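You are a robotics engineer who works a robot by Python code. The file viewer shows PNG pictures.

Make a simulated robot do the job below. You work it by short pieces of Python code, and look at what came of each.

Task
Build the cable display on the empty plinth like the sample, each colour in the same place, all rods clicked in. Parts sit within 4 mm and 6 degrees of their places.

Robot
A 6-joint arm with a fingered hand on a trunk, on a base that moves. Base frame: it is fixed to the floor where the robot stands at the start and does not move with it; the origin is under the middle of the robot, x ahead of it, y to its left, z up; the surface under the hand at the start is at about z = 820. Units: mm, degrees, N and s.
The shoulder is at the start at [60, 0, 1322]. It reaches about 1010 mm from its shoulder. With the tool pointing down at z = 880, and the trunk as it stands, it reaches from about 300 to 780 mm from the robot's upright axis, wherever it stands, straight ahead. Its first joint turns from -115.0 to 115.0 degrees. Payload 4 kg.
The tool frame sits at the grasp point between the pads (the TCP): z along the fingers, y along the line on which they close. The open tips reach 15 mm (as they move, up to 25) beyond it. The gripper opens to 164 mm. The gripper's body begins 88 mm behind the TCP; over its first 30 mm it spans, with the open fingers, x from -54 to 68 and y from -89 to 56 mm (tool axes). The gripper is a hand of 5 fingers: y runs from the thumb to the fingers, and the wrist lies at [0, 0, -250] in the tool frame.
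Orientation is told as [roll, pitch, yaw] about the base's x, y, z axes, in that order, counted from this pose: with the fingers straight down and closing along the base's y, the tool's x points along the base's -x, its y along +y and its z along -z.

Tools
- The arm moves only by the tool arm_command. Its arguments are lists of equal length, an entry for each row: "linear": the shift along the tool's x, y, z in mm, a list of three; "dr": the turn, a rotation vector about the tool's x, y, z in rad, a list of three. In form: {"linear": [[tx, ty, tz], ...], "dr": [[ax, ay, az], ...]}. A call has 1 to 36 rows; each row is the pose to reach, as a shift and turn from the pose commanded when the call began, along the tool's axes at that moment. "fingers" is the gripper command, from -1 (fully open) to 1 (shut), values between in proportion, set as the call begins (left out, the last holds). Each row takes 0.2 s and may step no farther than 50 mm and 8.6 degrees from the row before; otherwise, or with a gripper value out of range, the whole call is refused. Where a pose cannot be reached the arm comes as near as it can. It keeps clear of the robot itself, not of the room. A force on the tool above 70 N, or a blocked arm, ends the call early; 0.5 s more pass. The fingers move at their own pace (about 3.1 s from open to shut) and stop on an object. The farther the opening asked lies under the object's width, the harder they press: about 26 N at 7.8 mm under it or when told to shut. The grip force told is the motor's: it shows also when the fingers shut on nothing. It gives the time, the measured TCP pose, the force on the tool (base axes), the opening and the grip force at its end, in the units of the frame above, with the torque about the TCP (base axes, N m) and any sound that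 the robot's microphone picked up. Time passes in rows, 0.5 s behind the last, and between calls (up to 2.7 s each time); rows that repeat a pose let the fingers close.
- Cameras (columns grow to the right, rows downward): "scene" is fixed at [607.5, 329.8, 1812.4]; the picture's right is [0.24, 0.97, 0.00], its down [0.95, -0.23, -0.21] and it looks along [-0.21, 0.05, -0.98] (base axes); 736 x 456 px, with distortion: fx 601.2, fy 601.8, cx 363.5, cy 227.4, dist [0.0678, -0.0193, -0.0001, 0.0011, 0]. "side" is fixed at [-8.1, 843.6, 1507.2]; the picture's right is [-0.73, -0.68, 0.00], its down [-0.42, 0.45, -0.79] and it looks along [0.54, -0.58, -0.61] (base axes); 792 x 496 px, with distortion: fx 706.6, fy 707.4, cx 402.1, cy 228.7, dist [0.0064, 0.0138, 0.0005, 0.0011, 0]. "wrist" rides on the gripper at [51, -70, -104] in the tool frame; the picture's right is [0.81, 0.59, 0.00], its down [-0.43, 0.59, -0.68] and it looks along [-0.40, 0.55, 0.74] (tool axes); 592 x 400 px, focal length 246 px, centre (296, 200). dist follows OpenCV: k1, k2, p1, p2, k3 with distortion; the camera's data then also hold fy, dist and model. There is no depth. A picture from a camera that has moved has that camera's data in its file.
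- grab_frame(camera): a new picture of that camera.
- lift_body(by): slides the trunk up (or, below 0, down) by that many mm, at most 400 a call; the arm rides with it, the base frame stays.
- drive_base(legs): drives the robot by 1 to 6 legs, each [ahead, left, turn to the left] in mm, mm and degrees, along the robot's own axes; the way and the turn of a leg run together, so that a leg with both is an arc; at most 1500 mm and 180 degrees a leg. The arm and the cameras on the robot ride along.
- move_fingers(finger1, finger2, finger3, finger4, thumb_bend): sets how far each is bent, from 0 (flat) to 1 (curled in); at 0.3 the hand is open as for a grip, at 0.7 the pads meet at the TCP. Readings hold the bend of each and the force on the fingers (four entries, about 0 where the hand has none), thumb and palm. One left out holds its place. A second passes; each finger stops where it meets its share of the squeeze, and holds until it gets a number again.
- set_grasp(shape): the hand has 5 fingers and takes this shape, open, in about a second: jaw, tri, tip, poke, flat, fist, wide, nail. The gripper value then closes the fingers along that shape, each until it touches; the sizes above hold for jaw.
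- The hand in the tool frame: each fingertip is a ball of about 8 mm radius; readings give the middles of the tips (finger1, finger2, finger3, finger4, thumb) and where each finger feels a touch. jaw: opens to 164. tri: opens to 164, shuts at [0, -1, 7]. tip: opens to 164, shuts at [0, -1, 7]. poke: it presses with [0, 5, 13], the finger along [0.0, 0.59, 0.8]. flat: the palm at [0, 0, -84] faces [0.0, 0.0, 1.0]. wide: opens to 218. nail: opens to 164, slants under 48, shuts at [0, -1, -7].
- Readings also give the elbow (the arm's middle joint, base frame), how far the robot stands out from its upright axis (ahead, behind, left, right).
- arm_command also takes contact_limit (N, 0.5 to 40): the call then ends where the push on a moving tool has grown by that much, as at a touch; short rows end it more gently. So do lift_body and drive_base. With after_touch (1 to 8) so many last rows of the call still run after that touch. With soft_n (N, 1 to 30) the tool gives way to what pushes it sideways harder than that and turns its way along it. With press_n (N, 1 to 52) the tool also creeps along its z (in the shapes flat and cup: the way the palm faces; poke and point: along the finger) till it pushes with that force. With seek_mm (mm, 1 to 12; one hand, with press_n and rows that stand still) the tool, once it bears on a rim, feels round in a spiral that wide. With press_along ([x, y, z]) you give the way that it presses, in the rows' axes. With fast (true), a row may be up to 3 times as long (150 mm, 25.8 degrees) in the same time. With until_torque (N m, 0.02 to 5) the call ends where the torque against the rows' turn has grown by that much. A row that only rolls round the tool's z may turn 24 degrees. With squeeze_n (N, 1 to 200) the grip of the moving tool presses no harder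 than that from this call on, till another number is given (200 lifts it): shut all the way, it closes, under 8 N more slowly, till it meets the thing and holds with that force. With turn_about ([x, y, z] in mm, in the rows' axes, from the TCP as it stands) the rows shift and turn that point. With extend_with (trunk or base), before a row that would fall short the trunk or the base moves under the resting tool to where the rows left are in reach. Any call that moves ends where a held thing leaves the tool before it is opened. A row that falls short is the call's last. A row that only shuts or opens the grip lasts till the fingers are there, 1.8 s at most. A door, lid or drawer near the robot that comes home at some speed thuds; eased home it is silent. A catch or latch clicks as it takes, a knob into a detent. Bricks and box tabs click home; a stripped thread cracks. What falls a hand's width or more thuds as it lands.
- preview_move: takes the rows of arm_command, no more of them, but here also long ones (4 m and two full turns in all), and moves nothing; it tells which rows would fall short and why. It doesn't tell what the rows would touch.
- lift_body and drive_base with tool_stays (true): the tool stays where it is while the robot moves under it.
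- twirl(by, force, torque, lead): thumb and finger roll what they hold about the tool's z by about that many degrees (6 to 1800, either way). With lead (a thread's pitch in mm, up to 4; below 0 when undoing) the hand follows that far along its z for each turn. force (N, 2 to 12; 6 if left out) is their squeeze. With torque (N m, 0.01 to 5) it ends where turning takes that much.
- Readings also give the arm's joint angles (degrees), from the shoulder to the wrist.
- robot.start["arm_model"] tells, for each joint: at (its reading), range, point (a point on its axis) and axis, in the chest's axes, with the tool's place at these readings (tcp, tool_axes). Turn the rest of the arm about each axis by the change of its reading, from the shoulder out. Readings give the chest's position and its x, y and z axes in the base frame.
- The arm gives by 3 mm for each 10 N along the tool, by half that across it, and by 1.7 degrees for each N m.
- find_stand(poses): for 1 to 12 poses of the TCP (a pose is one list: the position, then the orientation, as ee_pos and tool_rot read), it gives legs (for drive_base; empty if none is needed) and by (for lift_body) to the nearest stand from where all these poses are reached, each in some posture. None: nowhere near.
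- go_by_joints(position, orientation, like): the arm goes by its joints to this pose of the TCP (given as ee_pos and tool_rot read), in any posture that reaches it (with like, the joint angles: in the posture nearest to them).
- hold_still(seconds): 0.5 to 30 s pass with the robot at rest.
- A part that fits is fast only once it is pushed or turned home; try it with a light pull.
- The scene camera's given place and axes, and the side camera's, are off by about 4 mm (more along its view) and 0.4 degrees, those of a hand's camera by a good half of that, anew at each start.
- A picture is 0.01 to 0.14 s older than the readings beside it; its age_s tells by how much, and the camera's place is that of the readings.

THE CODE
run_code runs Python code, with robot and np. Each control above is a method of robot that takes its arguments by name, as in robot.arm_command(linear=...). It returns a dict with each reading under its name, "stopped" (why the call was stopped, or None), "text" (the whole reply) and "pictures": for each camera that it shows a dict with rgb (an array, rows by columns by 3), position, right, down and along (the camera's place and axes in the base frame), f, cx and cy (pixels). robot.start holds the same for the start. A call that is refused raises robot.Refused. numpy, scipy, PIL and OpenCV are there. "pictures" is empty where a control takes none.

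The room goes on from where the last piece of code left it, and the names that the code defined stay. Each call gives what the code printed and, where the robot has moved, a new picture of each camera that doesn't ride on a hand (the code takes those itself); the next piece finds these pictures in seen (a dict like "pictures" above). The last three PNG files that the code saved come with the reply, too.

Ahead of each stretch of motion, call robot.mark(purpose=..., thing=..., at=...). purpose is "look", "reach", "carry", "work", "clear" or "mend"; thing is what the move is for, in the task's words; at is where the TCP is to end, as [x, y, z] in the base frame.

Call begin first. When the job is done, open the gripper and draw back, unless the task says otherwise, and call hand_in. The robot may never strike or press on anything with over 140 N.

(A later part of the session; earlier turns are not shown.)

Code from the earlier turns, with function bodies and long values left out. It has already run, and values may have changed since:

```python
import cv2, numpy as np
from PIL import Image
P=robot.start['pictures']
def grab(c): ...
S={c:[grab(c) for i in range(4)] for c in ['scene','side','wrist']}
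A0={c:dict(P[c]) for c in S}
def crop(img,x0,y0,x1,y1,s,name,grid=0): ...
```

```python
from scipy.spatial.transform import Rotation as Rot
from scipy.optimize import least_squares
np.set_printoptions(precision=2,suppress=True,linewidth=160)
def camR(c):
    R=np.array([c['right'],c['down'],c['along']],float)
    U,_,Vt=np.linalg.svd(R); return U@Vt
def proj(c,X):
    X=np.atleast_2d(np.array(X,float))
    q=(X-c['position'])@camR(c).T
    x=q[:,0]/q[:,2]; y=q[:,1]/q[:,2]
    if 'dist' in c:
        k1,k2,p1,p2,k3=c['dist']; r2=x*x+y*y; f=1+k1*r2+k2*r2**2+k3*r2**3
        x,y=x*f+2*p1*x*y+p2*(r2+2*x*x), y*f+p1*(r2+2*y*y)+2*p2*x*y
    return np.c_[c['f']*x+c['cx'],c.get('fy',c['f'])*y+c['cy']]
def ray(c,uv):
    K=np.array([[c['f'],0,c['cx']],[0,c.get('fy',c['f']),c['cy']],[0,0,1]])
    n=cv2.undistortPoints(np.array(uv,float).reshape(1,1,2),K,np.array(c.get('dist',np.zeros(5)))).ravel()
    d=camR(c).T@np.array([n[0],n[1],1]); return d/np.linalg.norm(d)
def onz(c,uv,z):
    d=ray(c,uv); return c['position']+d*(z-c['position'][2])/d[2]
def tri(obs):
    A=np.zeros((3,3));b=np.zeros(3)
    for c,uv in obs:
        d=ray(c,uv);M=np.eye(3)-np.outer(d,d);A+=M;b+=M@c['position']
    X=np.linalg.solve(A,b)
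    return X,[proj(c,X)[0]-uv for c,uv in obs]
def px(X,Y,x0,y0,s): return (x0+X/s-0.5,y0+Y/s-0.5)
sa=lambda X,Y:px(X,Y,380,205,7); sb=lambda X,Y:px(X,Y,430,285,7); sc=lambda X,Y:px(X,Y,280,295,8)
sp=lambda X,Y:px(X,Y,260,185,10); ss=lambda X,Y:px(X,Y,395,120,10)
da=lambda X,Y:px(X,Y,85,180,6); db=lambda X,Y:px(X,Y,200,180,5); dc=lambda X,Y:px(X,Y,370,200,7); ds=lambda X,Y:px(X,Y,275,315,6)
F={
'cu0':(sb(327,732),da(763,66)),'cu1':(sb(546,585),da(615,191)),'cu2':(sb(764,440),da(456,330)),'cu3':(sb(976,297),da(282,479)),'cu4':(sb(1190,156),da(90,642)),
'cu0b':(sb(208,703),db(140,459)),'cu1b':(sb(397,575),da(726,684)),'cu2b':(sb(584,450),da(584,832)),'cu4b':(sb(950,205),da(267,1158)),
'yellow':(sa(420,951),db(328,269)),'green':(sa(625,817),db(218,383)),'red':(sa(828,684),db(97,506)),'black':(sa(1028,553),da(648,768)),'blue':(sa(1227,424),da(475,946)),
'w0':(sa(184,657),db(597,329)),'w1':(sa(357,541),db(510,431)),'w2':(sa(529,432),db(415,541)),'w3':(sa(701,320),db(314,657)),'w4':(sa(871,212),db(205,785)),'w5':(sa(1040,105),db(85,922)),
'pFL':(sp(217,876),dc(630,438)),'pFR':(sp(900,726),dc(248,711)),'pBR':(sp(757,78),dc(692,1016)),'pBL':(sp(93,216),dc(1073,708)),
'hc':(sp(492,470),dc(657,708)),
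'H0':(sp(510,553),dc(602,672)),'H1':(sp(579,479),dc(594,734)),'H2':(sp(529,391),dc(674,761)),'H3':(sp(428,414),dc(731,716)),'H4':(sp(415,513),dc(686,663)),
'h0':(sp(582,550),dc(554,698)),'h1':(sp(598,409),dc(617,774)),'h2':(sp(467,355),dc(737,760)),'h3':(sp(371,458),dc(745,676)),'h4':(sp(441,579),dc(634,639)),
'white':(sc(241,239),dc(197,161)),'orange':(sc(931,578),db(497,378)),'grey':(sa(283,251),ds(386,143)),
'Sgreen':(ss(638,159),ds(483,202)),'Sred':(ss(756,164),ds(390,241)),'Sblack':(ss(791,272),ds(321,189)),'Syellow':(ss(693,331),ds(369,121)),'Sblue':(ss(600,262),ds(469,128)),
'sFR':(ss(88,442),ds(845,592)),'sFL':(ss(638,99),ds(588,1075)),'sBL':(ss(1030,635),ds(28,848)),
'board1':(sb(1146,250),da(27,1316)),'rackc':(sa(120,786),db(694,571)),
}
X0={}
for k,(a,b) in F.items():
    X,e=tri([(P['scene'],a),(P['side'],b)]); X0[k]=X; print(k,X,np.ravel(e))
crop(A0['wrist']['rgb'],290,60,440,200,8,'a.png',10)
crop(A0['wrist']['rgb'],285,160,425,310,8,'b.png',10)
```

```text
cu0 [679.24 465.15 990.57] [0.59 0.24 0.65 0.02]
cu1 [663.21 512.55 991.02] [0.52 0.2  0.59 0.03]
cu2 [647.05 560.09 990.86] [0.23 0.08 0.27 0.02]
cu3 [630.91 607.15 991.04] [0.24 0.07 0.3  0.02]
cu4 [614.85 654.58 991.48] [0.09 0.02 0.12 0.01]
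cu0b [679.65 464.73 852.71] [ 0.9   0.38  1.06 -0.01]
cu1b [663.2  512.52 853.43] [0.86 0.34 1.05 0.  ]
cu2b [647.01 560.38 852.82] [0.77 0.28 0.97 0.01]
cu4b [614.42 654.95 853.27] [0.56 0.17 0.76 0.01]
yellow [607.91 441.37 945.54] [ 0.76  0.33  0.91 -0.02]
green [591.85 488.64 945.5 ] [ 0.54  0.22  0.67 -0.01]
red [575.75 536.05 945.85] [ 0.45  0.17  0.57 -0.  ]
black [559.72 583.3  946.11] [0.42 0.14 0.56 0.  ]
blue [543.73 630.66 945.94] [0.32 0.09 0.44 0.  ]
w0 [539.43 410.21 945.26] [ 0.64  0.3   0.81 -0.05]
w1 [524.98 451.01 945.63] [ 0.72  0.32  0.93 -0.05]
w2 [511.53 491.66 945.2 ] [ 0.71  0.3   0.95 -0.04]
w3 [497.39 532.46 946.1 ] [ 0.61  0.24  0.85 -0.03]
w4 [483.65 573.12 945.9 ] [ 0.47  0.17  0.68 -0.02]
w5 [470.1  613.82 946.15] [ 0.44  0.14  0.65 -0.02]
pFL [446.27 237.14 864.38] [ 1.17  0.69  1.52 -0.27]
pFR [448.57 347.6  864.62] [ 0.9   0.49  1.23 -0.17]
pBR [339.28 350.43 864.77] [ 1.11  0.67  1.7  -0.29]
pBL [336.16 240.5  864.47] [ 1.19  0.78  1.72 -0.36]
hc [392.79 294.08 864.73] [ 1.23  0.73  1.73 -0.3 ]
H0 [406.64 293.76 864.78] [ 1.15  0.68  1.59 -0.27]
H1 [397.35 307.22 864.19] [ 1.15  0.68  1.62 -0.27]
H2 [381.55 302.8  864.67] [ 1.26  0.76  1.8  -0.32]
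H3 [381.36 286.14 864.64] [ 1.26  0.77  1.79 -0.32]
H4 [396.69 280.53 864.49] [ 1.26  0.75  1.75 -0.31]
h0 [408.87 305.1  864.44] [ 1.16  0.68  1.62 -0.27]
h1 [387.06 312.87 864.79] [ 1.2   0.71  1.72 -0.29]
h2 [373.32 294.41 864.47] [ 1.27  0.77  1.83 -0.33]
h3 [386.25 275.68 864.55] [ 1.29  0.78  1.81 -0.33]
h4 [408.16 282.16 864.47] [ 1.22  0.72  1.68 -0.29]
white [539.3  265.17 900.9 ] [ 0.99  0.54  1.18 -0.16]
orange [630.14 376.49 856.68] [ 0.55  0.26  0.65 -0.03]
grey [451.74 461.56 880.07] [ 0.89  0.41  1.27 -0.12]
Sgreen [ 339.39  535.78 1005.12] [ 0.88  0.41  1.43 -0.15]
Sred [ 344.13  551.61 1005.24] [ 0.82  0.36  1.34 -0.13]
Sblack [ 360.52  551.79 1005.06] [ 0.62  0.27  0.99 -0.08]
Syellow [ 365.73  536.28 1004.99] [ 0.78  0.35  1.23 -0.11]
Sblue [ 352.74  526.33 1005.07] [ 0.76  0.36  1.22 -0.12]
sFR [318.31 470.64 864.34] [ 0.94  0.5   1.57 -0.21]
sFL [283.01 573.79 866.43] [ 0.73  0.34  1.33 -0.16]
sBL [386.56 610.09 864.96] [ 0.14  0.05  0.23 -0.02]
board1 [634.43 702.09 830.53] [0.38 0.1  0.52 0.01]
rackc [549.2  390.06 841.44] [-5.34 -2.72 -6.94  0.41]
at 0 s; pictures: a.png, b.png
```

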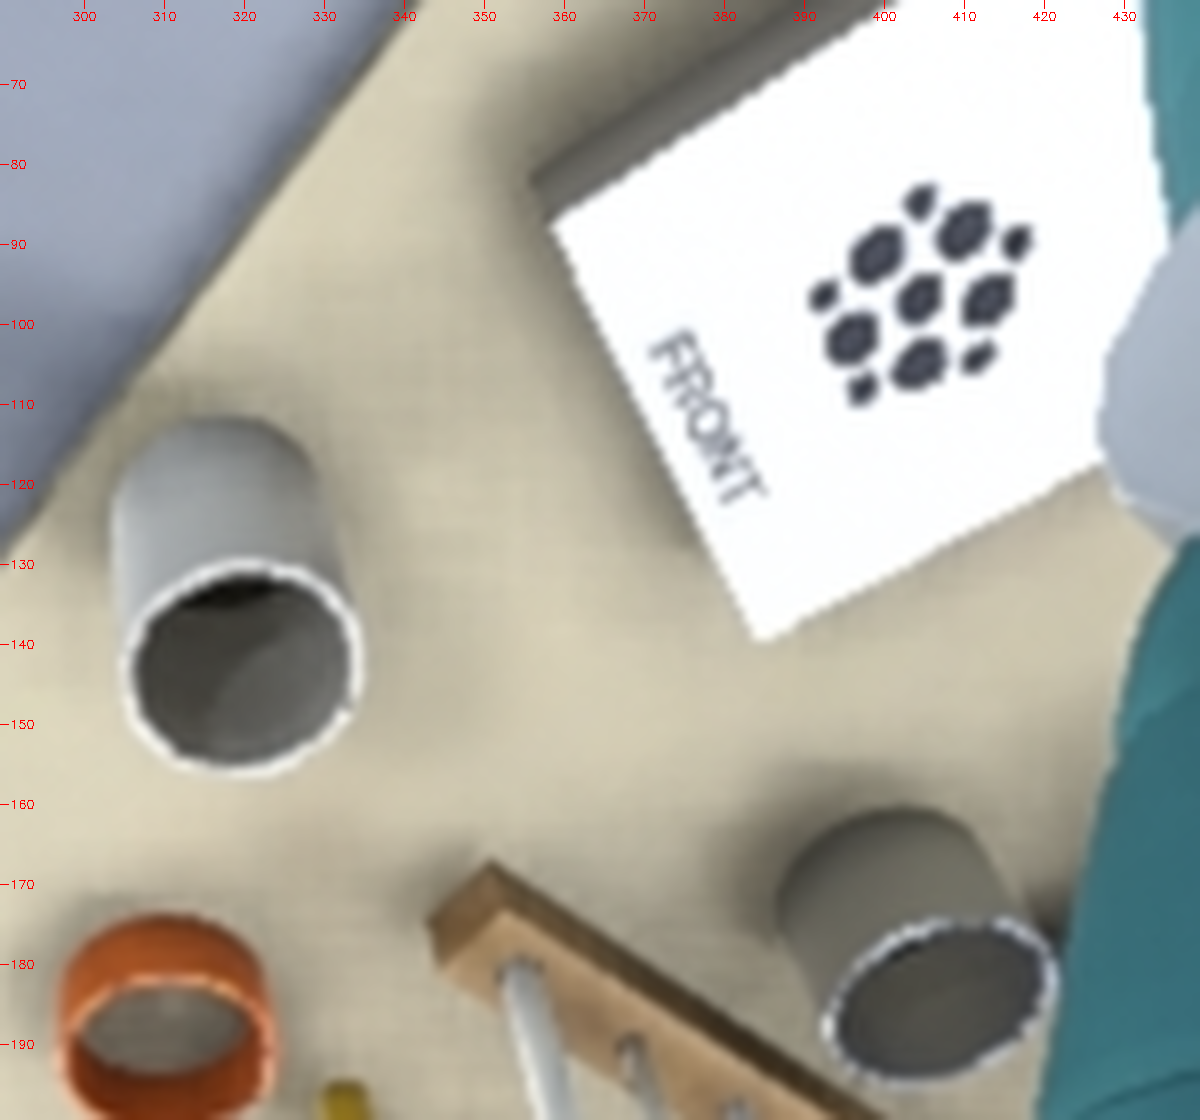

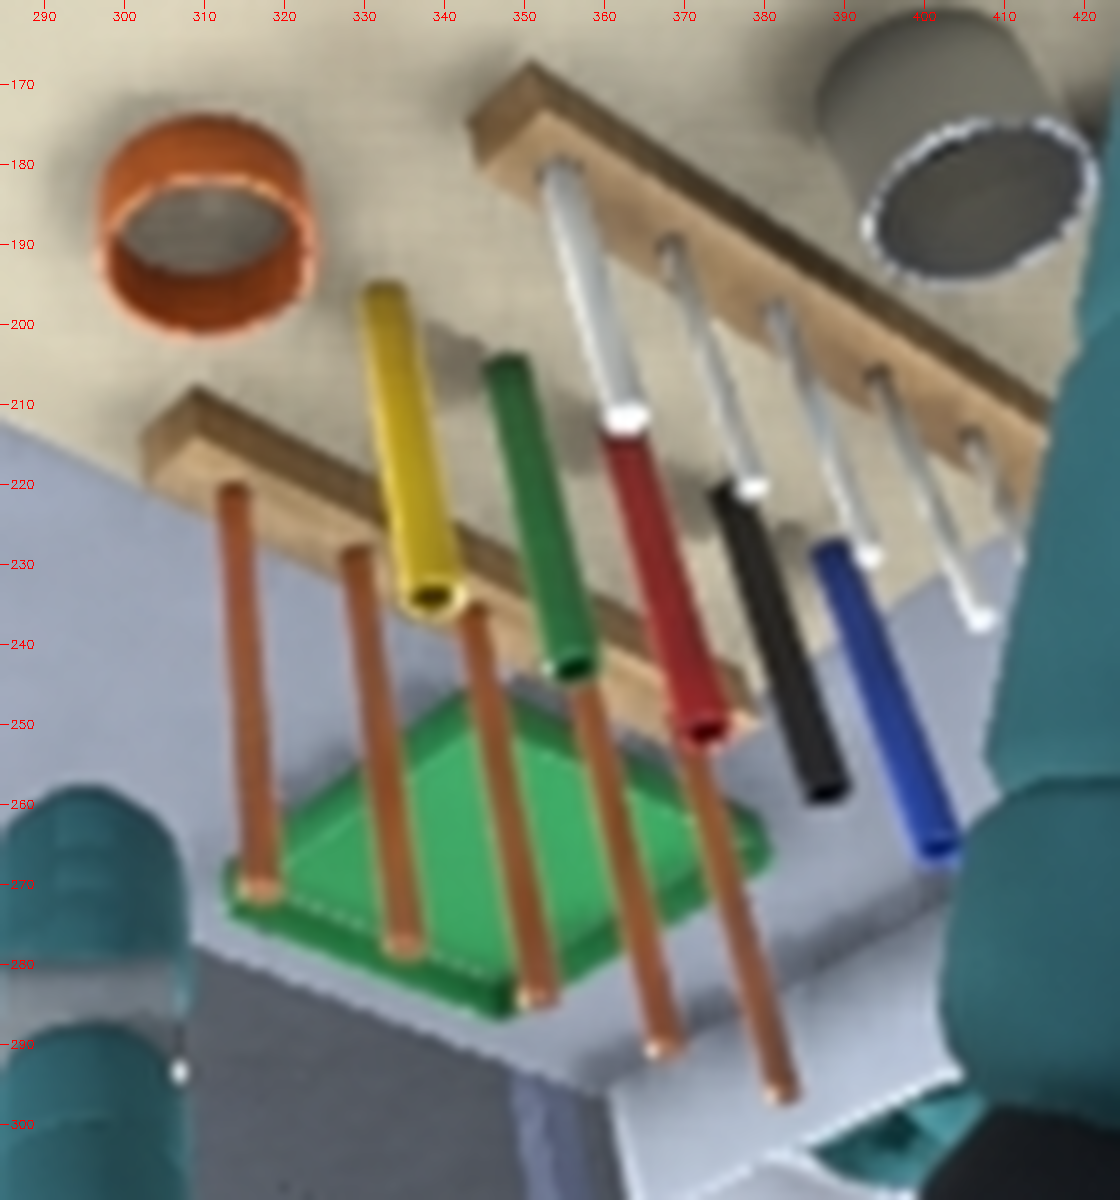

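```python
wa=lambda X,Y:px(X,Y,290,60,8); wb=lambda X,Y:px(X,Y,285,160,8)
W={'pFL':wa(549,225),'pFR':wa(762,645),'hc':wa(919,298),'H0':wa(852,339),'H1':wa(919,363),'H2':wa(988,299),'H3':wa(964,231),'H4':wa(877,254),
'h0':wa(863,389),'h1':wa(979,357),'h2':wa(1017,242),'h3':wa(920,202),'h4':wa(824,296),'white':wa(244,667),'grey':wa(940,1002),'orange':wb(208,256),
'yellow':wb(430,596),'green':wb(571,667),'red':wb(704,730),'black':wb(828,793),'blue':wb(938,850),'w0':wb(626,415),'w1':wb(751,487),'w2':wb(868,555),'w3':wb(980,619),
'cu0':wb(259,889),'cu1':wb(403,946),'cu2':wb(537,998),'cu3':wb(663,1048),'cu4':wb(781,1094)}
for k,v in W.items(): print(k,proj(P['wrist'],X0[k])[0]-v)
sceneC,sideC=P['scene'],P['side']
for uv in [(0,352),(100,300),(230,221),(310,172),(400,118),(527,40)]:
    X=onz(sceneC,uv,824); print('edge',X, X[:2]@[0.947,0.321], X[:2]@[-0.321,0.947])
for uv in [(522,488),(553,406)]: print('leg',onz(sideC,uv,0))
for uv in [(623,133),(492,495)]: print('edge side',onz(sideC,uv,824))
crop(A0['side']['rgb'],440,100,792,496,3,'a.png',20)
crop(A0['scene']['rgb'],0,0,330,420,3,'b.png',20)
crop(A0['side']['rgb'],390,0,590,80,6,'c.png',10)
```

```text
pFL [ 1.78 -0.5 ]
pFR [ 1.1  -1.04]
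hc [ 1.44 -0.16]
H0 [ 1.44 -0.36]
H1 [ 1.37 -0.2 ]
H2 [ 1.51 -0.03]
H3 [ 1.19 -0.29]
H4 [ 1.29 -0.26]
h0 [ 1.18 -0.36]
h1 [ 1.32 -0.22]
h2 [ 1.29 -0.43]
h3 [ 1.33 -0.41]
h4 [ 1.35 -0.34]
white [ 1.12 -0.25]
grey [ 1.22 -0.23]
orange [ 1.15 -0.85]
yellow [ 1.96 -0.65]
green [ 1.87 -0.82]
red [ 1.62 -0.43]
black [ 1.31 -0.66]
blue [ 1.69 -0.77]
w0 [ 1.43 -0.74]
w1 [ 1.92 -0.66]
w2 [ 1.72 -0.82]
w3 [ 1.76 -0.62]
cu0 [ 1.68 -1.56]
cu1 [ 1.78 -1.18]
cu2 [ 1.91 -0.93]
cu3 [ 1.82 -0.83]
cu4 [ 1.78 -0.47]
edge [ 454.4  -223.04  824.  ] 358.7212314748987 -357.07912600730185
edge [411.31 -61.83 824.  ] 369.6589277773935 -190.584728938402
edge [332.47 166.47 824.  ] 368.2816454446613 50.922934082436264
edge [280.67 316.1  824.  ] 367.26288560677796 209.25520598226538
edge [222.57 490.78 824.  ] 368.31049371699294 393.3229753342324
edge [135.17 747.09 824.  ] 367.8232651798823 664.1054906617107
leg [431.68 -40.4    0.  ]
leg [ 511.42 -291.89   -0.  ]
edge side [ 489.32 -304.83  824.  ]
edge side [209.63 471.41 824.  ]
at 0 s; pictures: a.png, b.png, c.png
```

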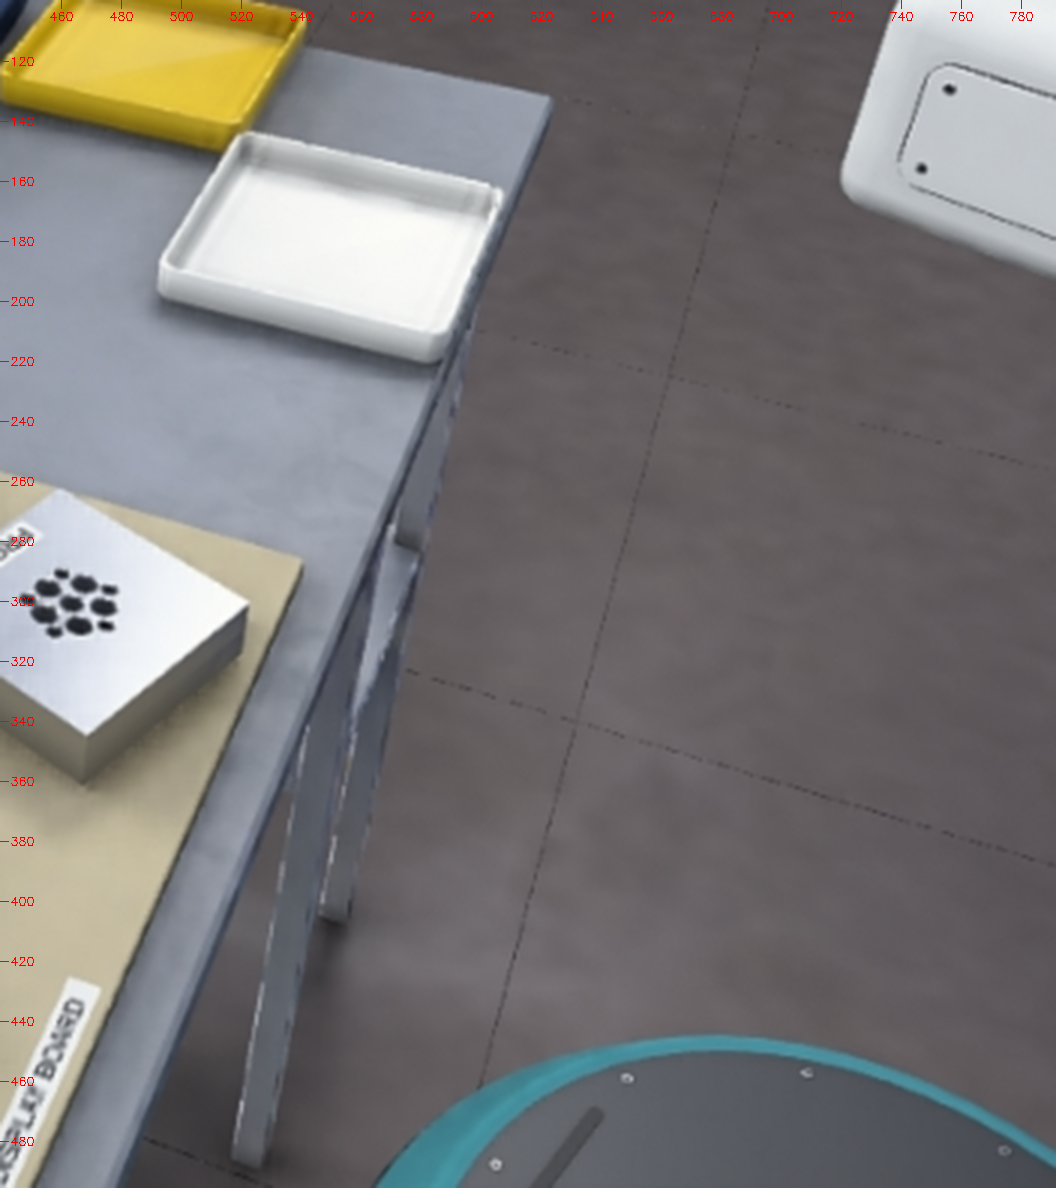

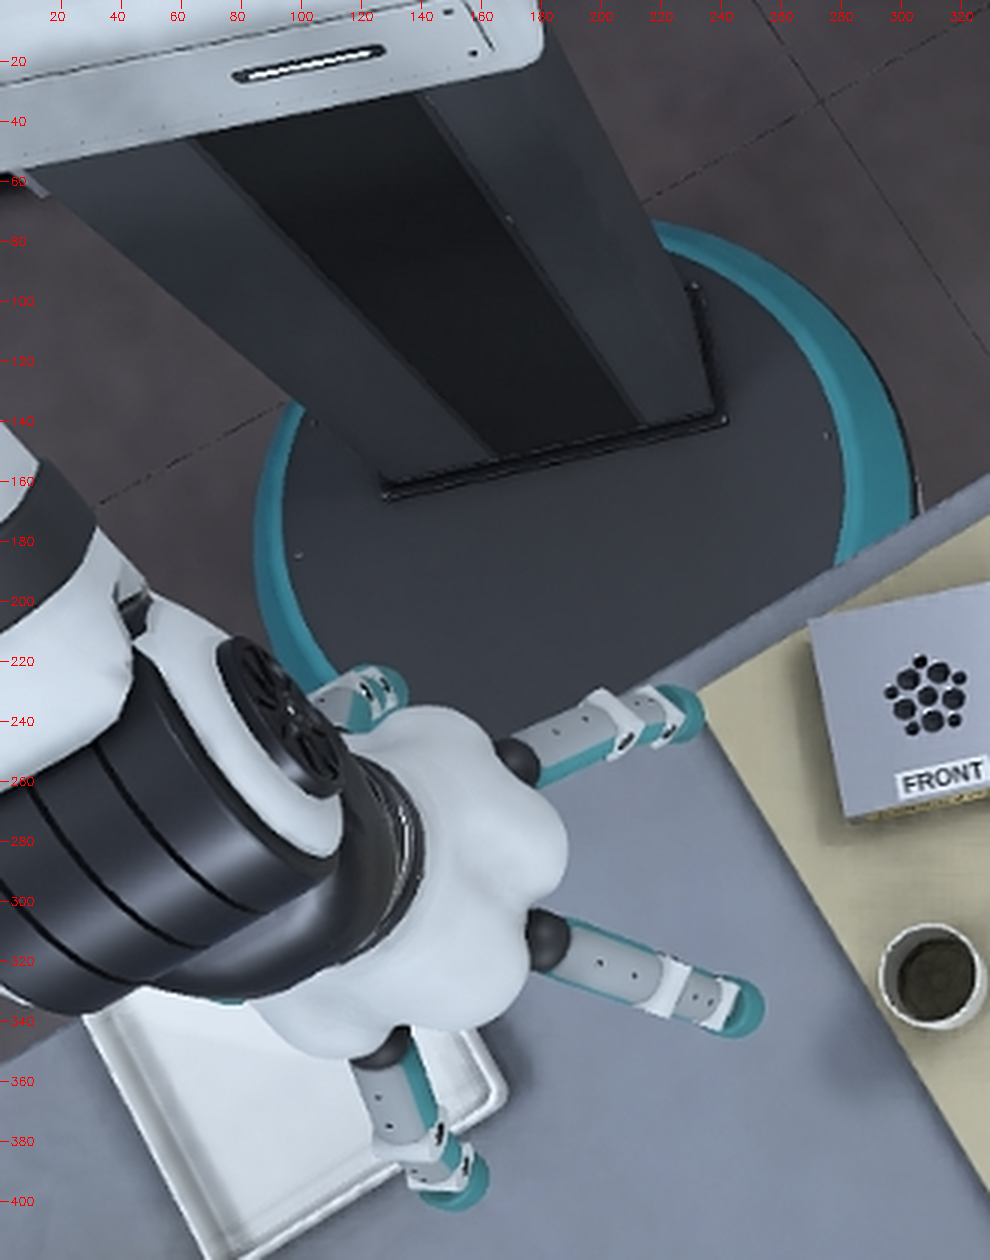

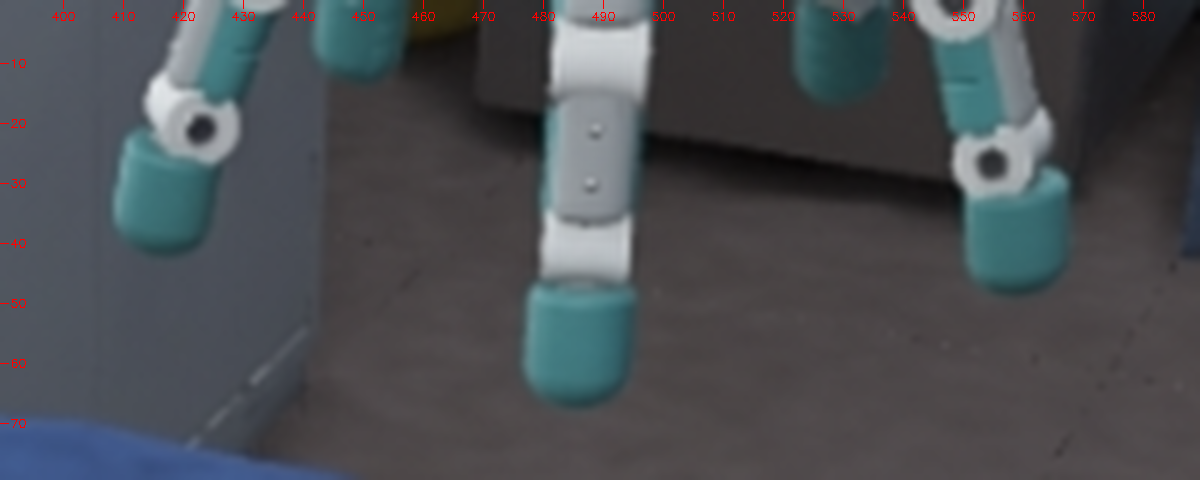

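```python
R0=np.diag([-1.,1,-1])
def toolR(rpy): return Rot.from_euler('xyz',rpy,degrees=True).as_matrix()@R0
VIEWS=[dict(name='start',pic=A0['wrist'],r=robot.start,moved=False)]
def show(r,keys=('t','ee_pos','tool_rot','ft_force','moment','grip_width','gripper_force','stopped')):
    print({k:r.get(k) for k in keys})
    extra=[k for k in r if k not in robot.start]
    if extra: print({k:r[k] for k in extra})
robot.mark(purpose='reach',thing='centre filler rod',at=[445,432,1168])
r=robot.drive_base(legs=[[-54,290,0]])
print(r['text'])
def avg(c,n=4):
    ps=[grab(c) for i in range(n)]
    p=dict(ps[-1]); p['rgb']=np.mean([q['rgb'] for q in ps],0).round().astype(np.uint8)
    for k in ('position','right','down','along'): p[k]=np.mean([q[k] for q in ps],0)
    return p
w=avg('wrist'); print({k:v for k,v in w.items() if k!='rgb'})
VIEWS.append(dict(name='drive',pic=w,r=r,moved=True))
crop(w['rgb'],0,0,592,400,2,'a.png',50)
```

```text
t: 2.2
ee_pos: [445.0, 431.8, 1167.7]
tool_rot: [-0.1, 0.1, -0.1]
ft_force: [-0.3, 0.6, 0.6]
moment: [-0.07, 0.0, -0.04]
grip_width: 163.8
gripper_force: 0.0
shape: jaw
bend: [0.3, 0.3, 0.3, 0.3, 0.3]
finger forces: [0.1, 0.1, 0.1, 0.0, 0.0, 0.1]
fingertips: [[85.1, -28.2, 7.0], [53.0, 72.6, 6.7], [-53.1, 73.7, 7.1], [-85.5, -28.5, 6.7], [0.3, -90.0, 7.4]]
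joint angles: [-17.4, 14.9, 0.0, 115.8, 0.0, 49.3, -72.7]
elbow: [128.2, 330.3, 1652.9]
trunk travel left (down, up): [-850.0, 140.0]
robot x, y, heading: [-59.5, 291.5, -0.2]
stands out: [597.0, 329.0, 309.0, 308.0]
chest position: [-53.1, 297.3, 1320.6]
chest axes: [[1.0, -0.0017, -0.001], [0.0017, 1.0, -0.0036], [0.001, 0.0036, 1.0]]
{'position': array([ 395.7,  363. , 1272.2]), 'right': array([-0.81,  0.59,  0.  ]), 'down': array([0.43, 0.6 , 0.67]), 'along': array([ 0.4 ,  0.55, -0.74]), 'f': 246.2, 'cx': 296.0, 'cy': 200.0, 'age_s': 0.085}
at 2 s; pictures: scene, side, a.png
```

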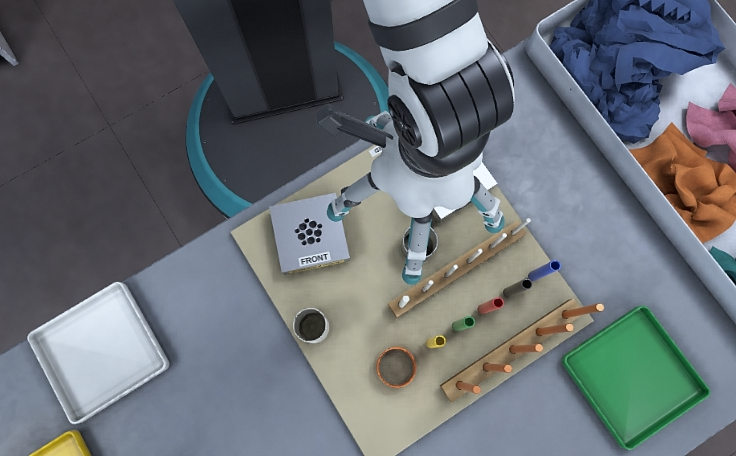

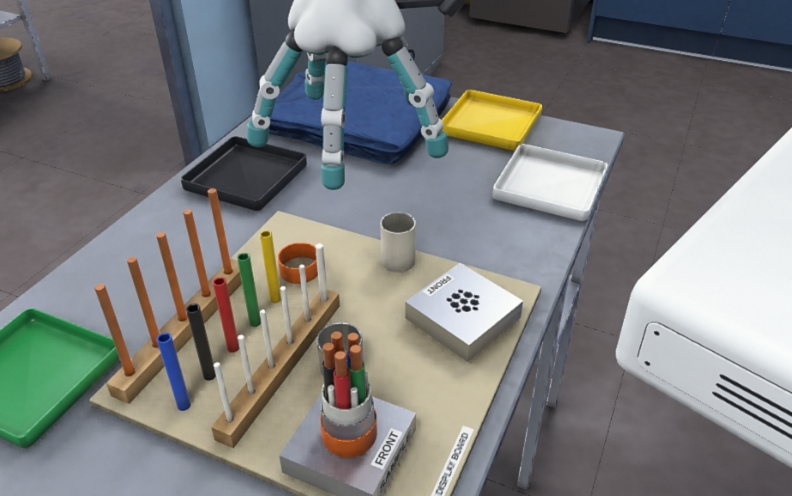

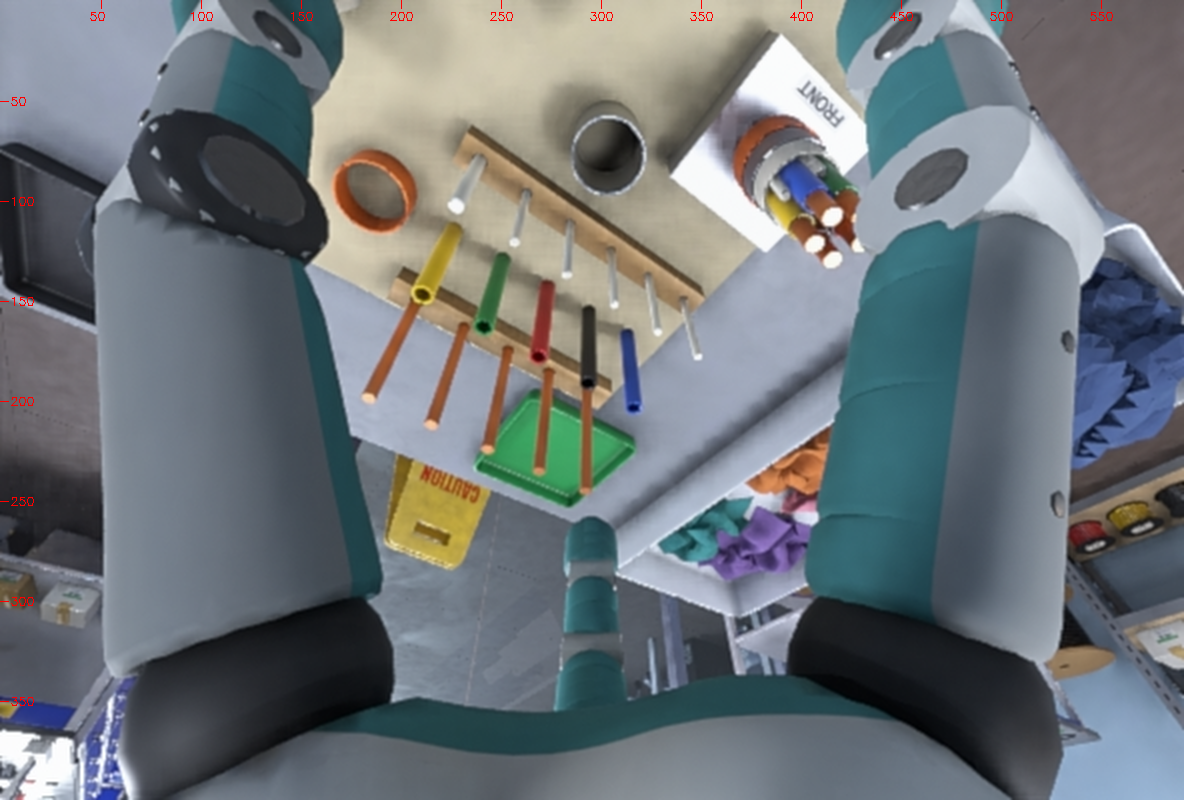

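```python
for i in range(3):
    q=robot.grab_frame(camera='wrist'); p=q['pictures']['wrist']; print(q['text'],q['taken']); print(p['position'],[np.round(p[k],4).tolist() for k in ('right','down','along')])
crop(w['rgb'],160,45,330,180,7,'a.png',10)
crop(w['rgb'],170,130,370,260,6,'b.png',10)
crop(w['rgb'],325,10,445,140,9,'c.png',10)
```

```text
taken 
[ 395.7  363.  1272.2] [[-0.8087, 0.5881, 0.0004], [0.4344, 0.597, 0.6744], [0.3964, 0.5457, -0.7384]]
taken 
[ 395.7  363.  1272.2] [[-0.8087, 0.5881, 0.0004], [0.4344, 0.597, 0.6744], [0.3964, 0.5457, -0.7384]]
taken 
[ 395.7  363.  1272.2] [[-0.8087, 0.5881, 0.0004], [0.4344, 0.597, 0.6744], [0.3964, 0.5457, -0.7384]]
at 2 s; pictures: a.png, b.png, c.png
```

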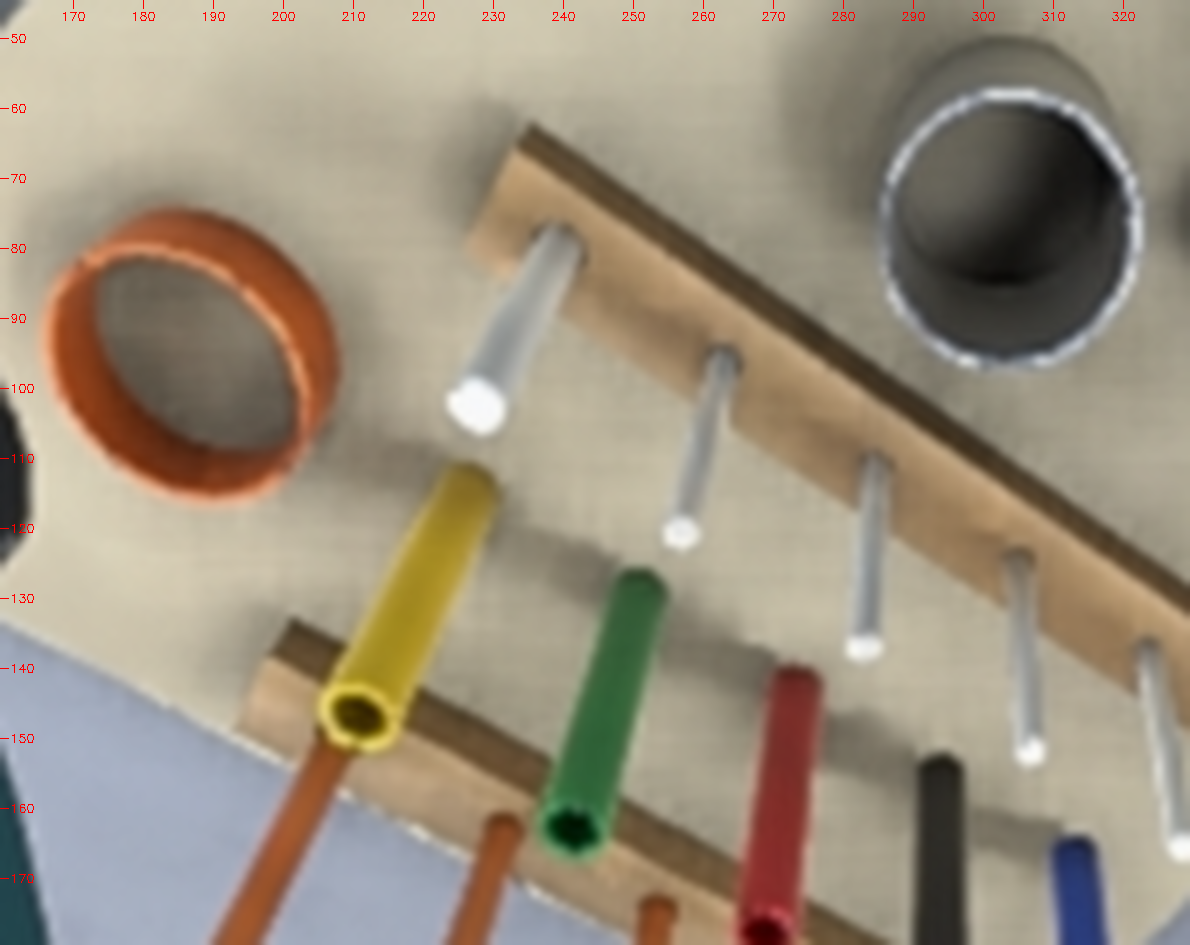

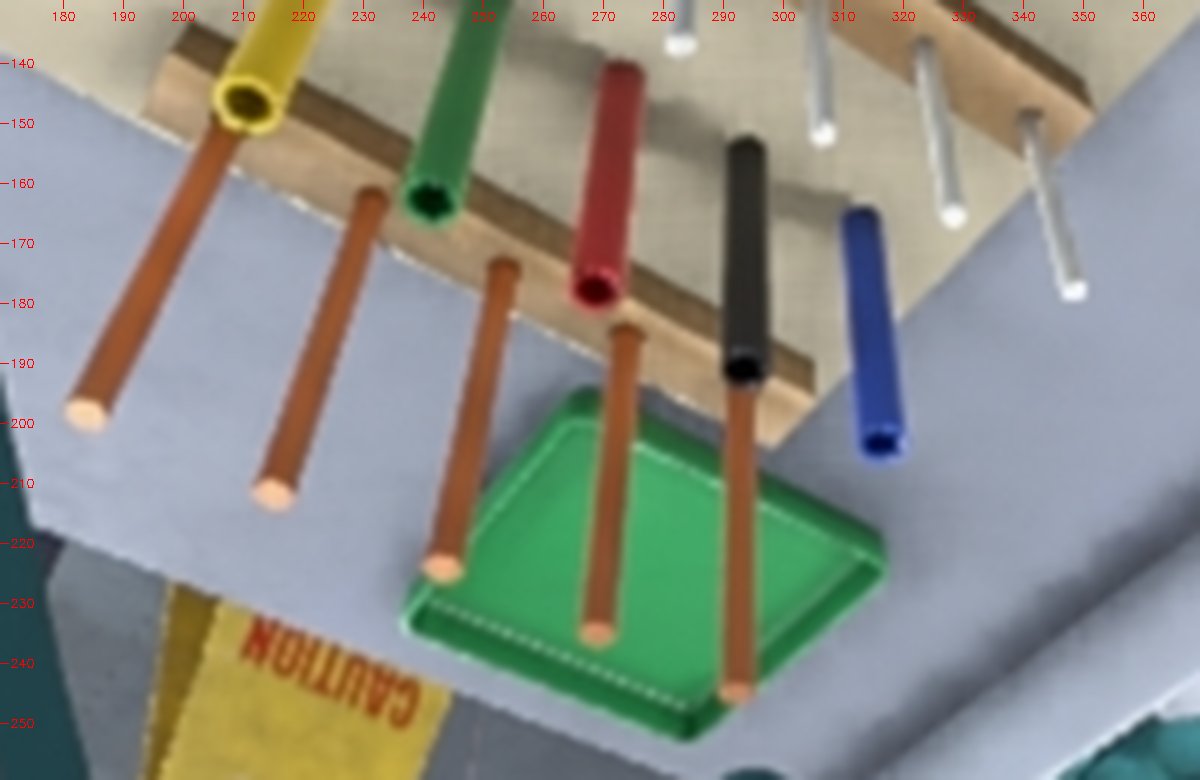

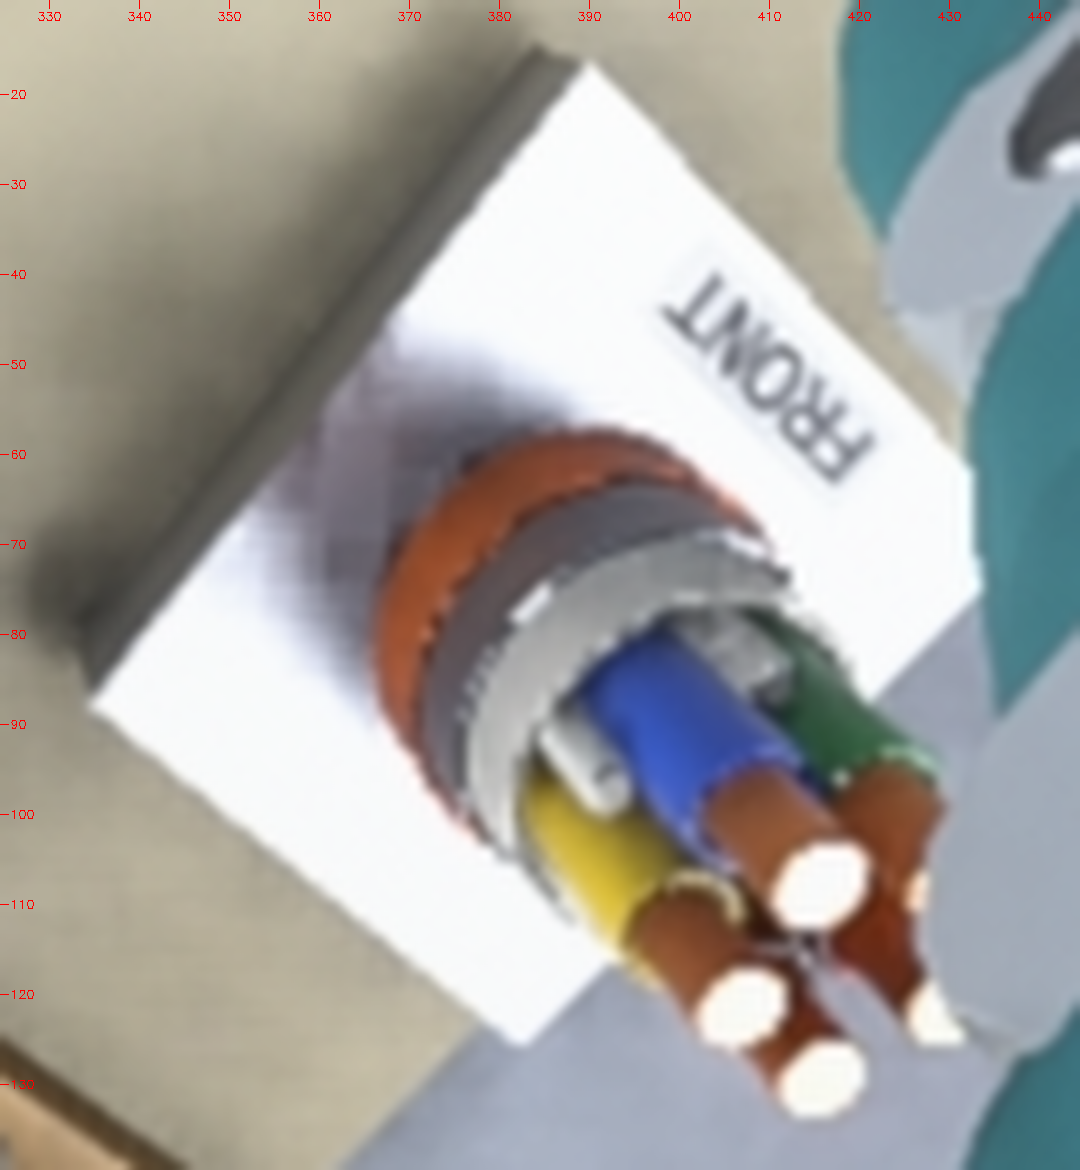

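```python
a_=lambda X,Y:px(X,Y,160,45,7); b_=lambda X,Y:px(X,Y,170,130,6); c_=lambda X,Y:px(X,Y,325,10,9)
VIEWS[0]['obs']={k:v for k,v in W.items() if k not in('white','grey','orange')}
VIEWS[1]['obs']={'w0':a_(477,406),'w1':a_(681,533),'w2':a_(864,647),'w3':a_(1030,751),'w4':b_(953,215),'w5':b_(1074,290),
'yellow':a_(358,715),'green':a_(573,831),'red':b_(595,290),'black':b_(744,368),'blue':b_(880,443),
'cu0':b_(87,414),'cu1':b_(273,493),'cu2':b_(443,567),'cu3':b_(597,633),'cu4':b_(737,691),
'sFR':c_(590,60),'Sblue':c_(821,886),'Syellow':c_(743,1008),'Sblack':c_(822,1078),'sBR':c_(87,708),'sBL':c_(522,1049),'grey':a_(1011,228)}
FO={'scene':{k:v[0] for k,v in F.items() if k!='rackc'},'side':{k:v[1] for k,v in F.items() if k not in('rackc','sFL')}}
FO['scene']['sBR']=ss(462,995); X0['sBR']=np.array([422,506,864.5])
def adj(c,d):
    # d: translation (camera axes) and rotvec (camera axes, deg)
    R=camR(c); o=dict(c)
    o['position']=c['position']+R.T@d[:3]
    R2=(R.T@Rot.from_rotvec(np.radians(d[3:6])).as_matrix()).T
    o['right'],o['down'],o['along']=R2
    return o
GROUPS=[['cu%d'%i for i in range(5)],['w%d'%i for i in range(6)],['yellow','green','red','black','blue'],
 ['pFL','pFR','pBR','pBL','hc','sFR','sFL','sBL','sBR']+['H%d'%i for i in range(5)]+['h%d'%i for i in range(5)],['Sgreen','Sred','Sblack','Syellow','Sblue']]
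def BA(verbose=True):
    names=[k for k in X0 if k!='rackc']; nv=len(VIEWS)
    def unpack(x):
        return x[:6],x[6:12],x[12:18],x[18:18+6*nv].reshape(nv,6),dict(zip(names,x[18+6*nv:].reshape(-1,3)))
    def res(x,det=False):
        ds_,dd_,dw,dv,X=unpack(x); out=[]; D={}
        for nm,c,d in (('scene',P['scene'],ds_),('side',P['side'],dd_)):
            ks=list(FO[nm]); e=proj(adj(c,d),[X[k] for k in ks])-np.array([FO[nm][k] for k in ks]); out.append(e.ravel()/0.2); D[nm]=(ks,e)
            out.append(d/[3,3,5,.3,.3,.3])
        out.append(dw/[1.5,1.5,2.5,.2,.2,.2])
        for v,d in zip(VIEWS,dv):
            ks=list(v['obs']); e=proj(adj(adj(v['pic'],d),dw),[X[k] for k in ks])-np.array([v['obs'][k] for k in ks]); out.append(e.ravel()/0.2); D[v['name']]=(ks,e)
            out.append(d/(np.array([.25,.25,.25,.05,.05,.05])*(1 if v['moved'] else 2)))
        for g in GROUPS:
            z=np.array([X[k][2] for k in g]); out.append((z-z.mean())/0.1)
        return D if det else np.concatenate(out)
    x0=np.r_[np.zeros(18+6*nv),np.ravel([X0[k] for k in names])]
    s=least_squares(res,x0,loss='soft_l1',f_scale=2)
    global CS,CD,DW,X,sceneC,sideC
    CS,CD,DW,dv,X=unpack(s.x); sceneC=adj(P['scene'],CS); sideC=adj(P['side'],CD)
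    cov=np.linalg.inv(s.jac.T@s.jac); sd=unpack(np.sqrt(np.diag(cov)))
    if verbose:
        print('scene',CS,'side',CD,'\nwrist',DW,'+-',sd[2]); print(dv)
        for n,(ks,e) in res(s.x,True).items(): print(n,'rms',np.sqrt((e**2).mean()).round(2),[(k,x.round(2).tolist()) for k,x in zip(ks,e) if np.abs(x).max()>.45])
        for k in names: print(k,X[k],sd[4][k])
BA()
```

```text
scene [ 0.13  1.2  -1.27  0.04  0.19 -0.22] side [ 0.86 -3.24 -9.21 -0.19 -0.04 -0.18] 
wrist [ 0.19 -0.62  2.34 -0.1   0.31  0.08] +- [1.35 1.37 2.   0.11 0.13 0.11]
[[ 0.35 -0.07 -0.16 -0.03  0.12 -0.17]
 [-0.08 -0.    0.06  0.   -0.01  0.04]]
scene rms 0.11 []
side rms 0.17 [('sBL', [-1.22, -0.16])]
start rms 0.16 [('pFR', [-0.29, -0.55])]
drive rms 0.2 [('grey', [-0.15, 0.87])]
cu0 [680.02 468.22 991.77] [1.8  1.76 2.07]
cu1 [664.05 515.59 991.78] [1.78 1.79 2.07]
cu2 [647.82 563.26 991.75] [1.78 1.84 2.07]
cu3 [631.56 610.58 991.76] [1.78 1.89 2.07]
cu4 [615.46 658.17 991.76] [1.78 1.95 2.07]
cu0b [680.34 468.06 852.4 ] [1.96 1.82 2.31]
cu1b [663.82 516.04 853.02] [1.94 1.85 2.3 ]
cu2b [647.54 564.1  852.27] [1.94 1.89 2.3 ]
cu4b [614.74 659.16 852.46] [1.95 1.99 2.28]
yellow [608.63 443.82 945.91] [1.78 1.7  2.09]
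green [592.42 491.45 945.93] [1.77 1.73 2.09]
red [576.23 538.94 945.94] [1.77 1.77 2.09]
black [560.07 586.4  945.97] [1.77 1.82 2.09]
blue [544.04 634.05 945.95] [1.79 1.88 2.09]
w0 [539.75 412.56 945.84] [1.74 1.64 2.07]
w1 [525.53 453.37 945.85] [1.73 1.66 2.07]
w2 [511.79 494.2  945.81] [1.73 1.69 2.07]
w3 [497.76 535.03 945.89] [1.74 1.73 2.07]
w4 [483.86 575.84 945.84] [1.75 1.77 2.07]
w5 [470.07 616.82 945.86] [1.77 1.83 2.07]
pFL [446.71 238.58 864.17] [1.86 1.6  2.17]
pFR [448.54 349.62 864.22] [1.84 1.61 2.17]
pBR [338.78 351.76 864.17] [1.85 1.61 2.17]
pBL [335.82 241.45 864.17] [1.87 1.63 2.17]
hc [392.71 295.36 864.18] [1.84 1.6  2.17]
H0 [406.64 295.17 864.2 ] [1.84 1.6  2.17]
H1 [397.2  308.64 864.14] [1.84 1.6  2.17]
H2 [381.41 304.01 864.16] [1.84 1.6  2.17]
H3 [381.15 287.5  864.19] [1.85 1.6  2.17]
H4 [396.6  281.9  864.17] [1.84 1.6  2.17]
h0 [408.71 306.66 864.18] [1.84 1.6  2.17]
h1 [386.86 314.25 864.19] [1.84 1.6  2.17]
h2 [373.14 295.81 864.17] [1.85 1.6  2.17]
h3 [386.18 277.05 864.19] [1.85 1.6  2.17]
h4 [408.14 283.6  864.18] [1.84 1.6  2.17]
white [539.85 267.05 901.21] [1.84 1.62 2.19]
orange [630.81 379.16 856.47] [1.92 1.73 2.29]
grey [451.49 463.64 879.39] [1.8  1.67 2.18]
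Sgreen [ 339.12  537.58 1005.35] [1.72 1.68 1.99]
Sred [ 343.86  553.51 1005.36] [1.73 1.7  1.99]
Sblack [ 360.27  553.61 1005.33] [1.71 1.7  1.99]
Syellow [ 365.44  538.14 1005.34] [1.7  1.68 1.99]
Sblue [ 352.45  528.13 1005.37] [1.71 1.66 1.99]
sFR [317.24 472.41 864.11] [1.87 1.66 2.17]
sFL [281.6  576.53 864.17] [1.99 1.83 2.17]
sBL [386.09 613.34 864.15] [1.91 1.84 2.17]
board1 [634.7  706.74 829.44] [2.01 2.08 2.34]
sBR [423.18 507.92 864.18] [1.84 1.73 2.17]
at 2 s; pictures: none, as the robot has not moved
```

```python
def rect(c,img,o,u,v,wu,wv,s):
    uu,vv=np.meshgrid(np.arange(0,wu,1/s),np.arange(0,wv,1/s))
    Xs=o+uu.reshape(-1,1)*u+vv.reshape(-1,1)*v
    m=proj(c,Xs).astype(np.float32).reshape(uu.shape+(2,))
    return cv2.remap(img,m[...,0],m[...,1],cv2.INTER_LANCZOS4)
def unit(v): return v/np.linalg.norm(v)
sc16=avg('scene',12)['rgb']
a=rect(sceneC,sc16,X['pFL']+[0,0,10],unit(X['pFR']-X['pFL']),np.array([0,0,-1.]),111,55,9)
b=rect(sideC,A0['side']['rgb'],X['sFL']+[0,0,10],unit(X['sFR']-X['sFL']),np.array([0,0,-1.]),111,55,9)
Image.fromarray(np.vstack([a,b])).save('a.png')
# sample fillers' height, ring sizes
ctr=np.mean([X[k] for k in ['Sgreen','Sred','Sblack','Syellow','Sblue']],0); print('sample centre',ctr)
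for k in ['Sgreen','Sred','Sblack','Syellow','Sblue']:
    d=X[k]-ctr; print(k,np.hypot(*d[:2]).round(2),np.degrees(np.arctan2(d[1],d[0])).round(1))
f=(X['sFL']+X['sFR']-X['sBL']-X['sBR']); print('sample front',np.degrees(np.arctan2(f[1],f[0])))
f=(X['pFL']+X['pFR']-X['pBL']-X['pBR']); print('plinth front',np.degrees(np.arctan2(f[1],f[0])))
for k in ['H%d'%i for i in range(5)]+['h%d'%i for i in range(5)]:
    d=X[k]-X['hc']; print(k,np.hypot(*d[:2]).round(2),np.degrees(np.arctan2(d[1],d[0])).round(1))
def circ(c,r,z=None,n=60):
    t=np.linspace(0,2*np.pi,n); return np.c_[c[0]+r*np.cos(t),c[1]+r*np.sin(t),np.full(n,c[2] if z is None else z)]
def overlay(cam,img,box,s,curves,name=None,grid=0):
    x0,y0,x1,y1=[int(round(t)) for t in box]; x0=max(x0,0);y0=max(y0,0)
    c=crop(img,x0,y0,x1,y1,s,None,grid)
    for cv_,col in curves:
        p=(proj(cam,cv_)-[x0,y0]+0.5)*s-0.5
        if len(p)==1: cv2.circle(c,tuple(np.round(p[0]*16).astype(int).tolist()),32,col,1,cv2.LINE_AA,4)
        else: cv2.polylines(c,[np.round(p*16).astype(np.int32)],False,col,1,cv2.LINE_AA,4)
    if name: Image.fromarray(c).save(name)
    return c
zp=864.18
cur=[(circ(ctr,32,zp),(0,255,0)),(circ(ctr,32,zp+26),(0,255,0)),(circ(ctr,28,zp+49),(0,255,255)),(circ(ctr,26,zp+71),(255,0,255))]
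for a in (91,163-36,163+36,163+108,163+180,163+252):
    if a==91: continue
    cur.append((circ(ctr+19.5*np.array([np.cos(np.radians(a)),np.sin(np.radians(a)),0]),3,zp+95),(255,0,0)))
for k in ['Sgreen','Sred','Sblack','Syellow','Sblue']:
    cur+= [(circ(X[k],5.2),(0,0,255)),(circ(X[k],7.6,zp+116),(255,255,0))]
overlay(sideC,A0['side']['rgb'],(305,320,395,465),8,cur,'b.png');
```

```text
sample centre [ 352.23  542.19 1005.35]
Sgreen 13.9 -160.6
Sred 14.07 126.5
Sblack 13.97 54.9
Syellow 13.82 -17.1
Sblue 14.07 -89.1
sample front -161.03290347658753
plinth front -1.299830470993943
H0 13.93 -0.8
H1 14.02 71.3
H2 14.23 142.6
H3 13.98 -145.8
H4 14.01 -73.9
h0 19.59 35.2
h1 19.77 107.2
h2 19.58 178.7
h3 19.44 -109.6
h4 19.4 -37.3
at 2 s; pictures: a.png, b.png
```

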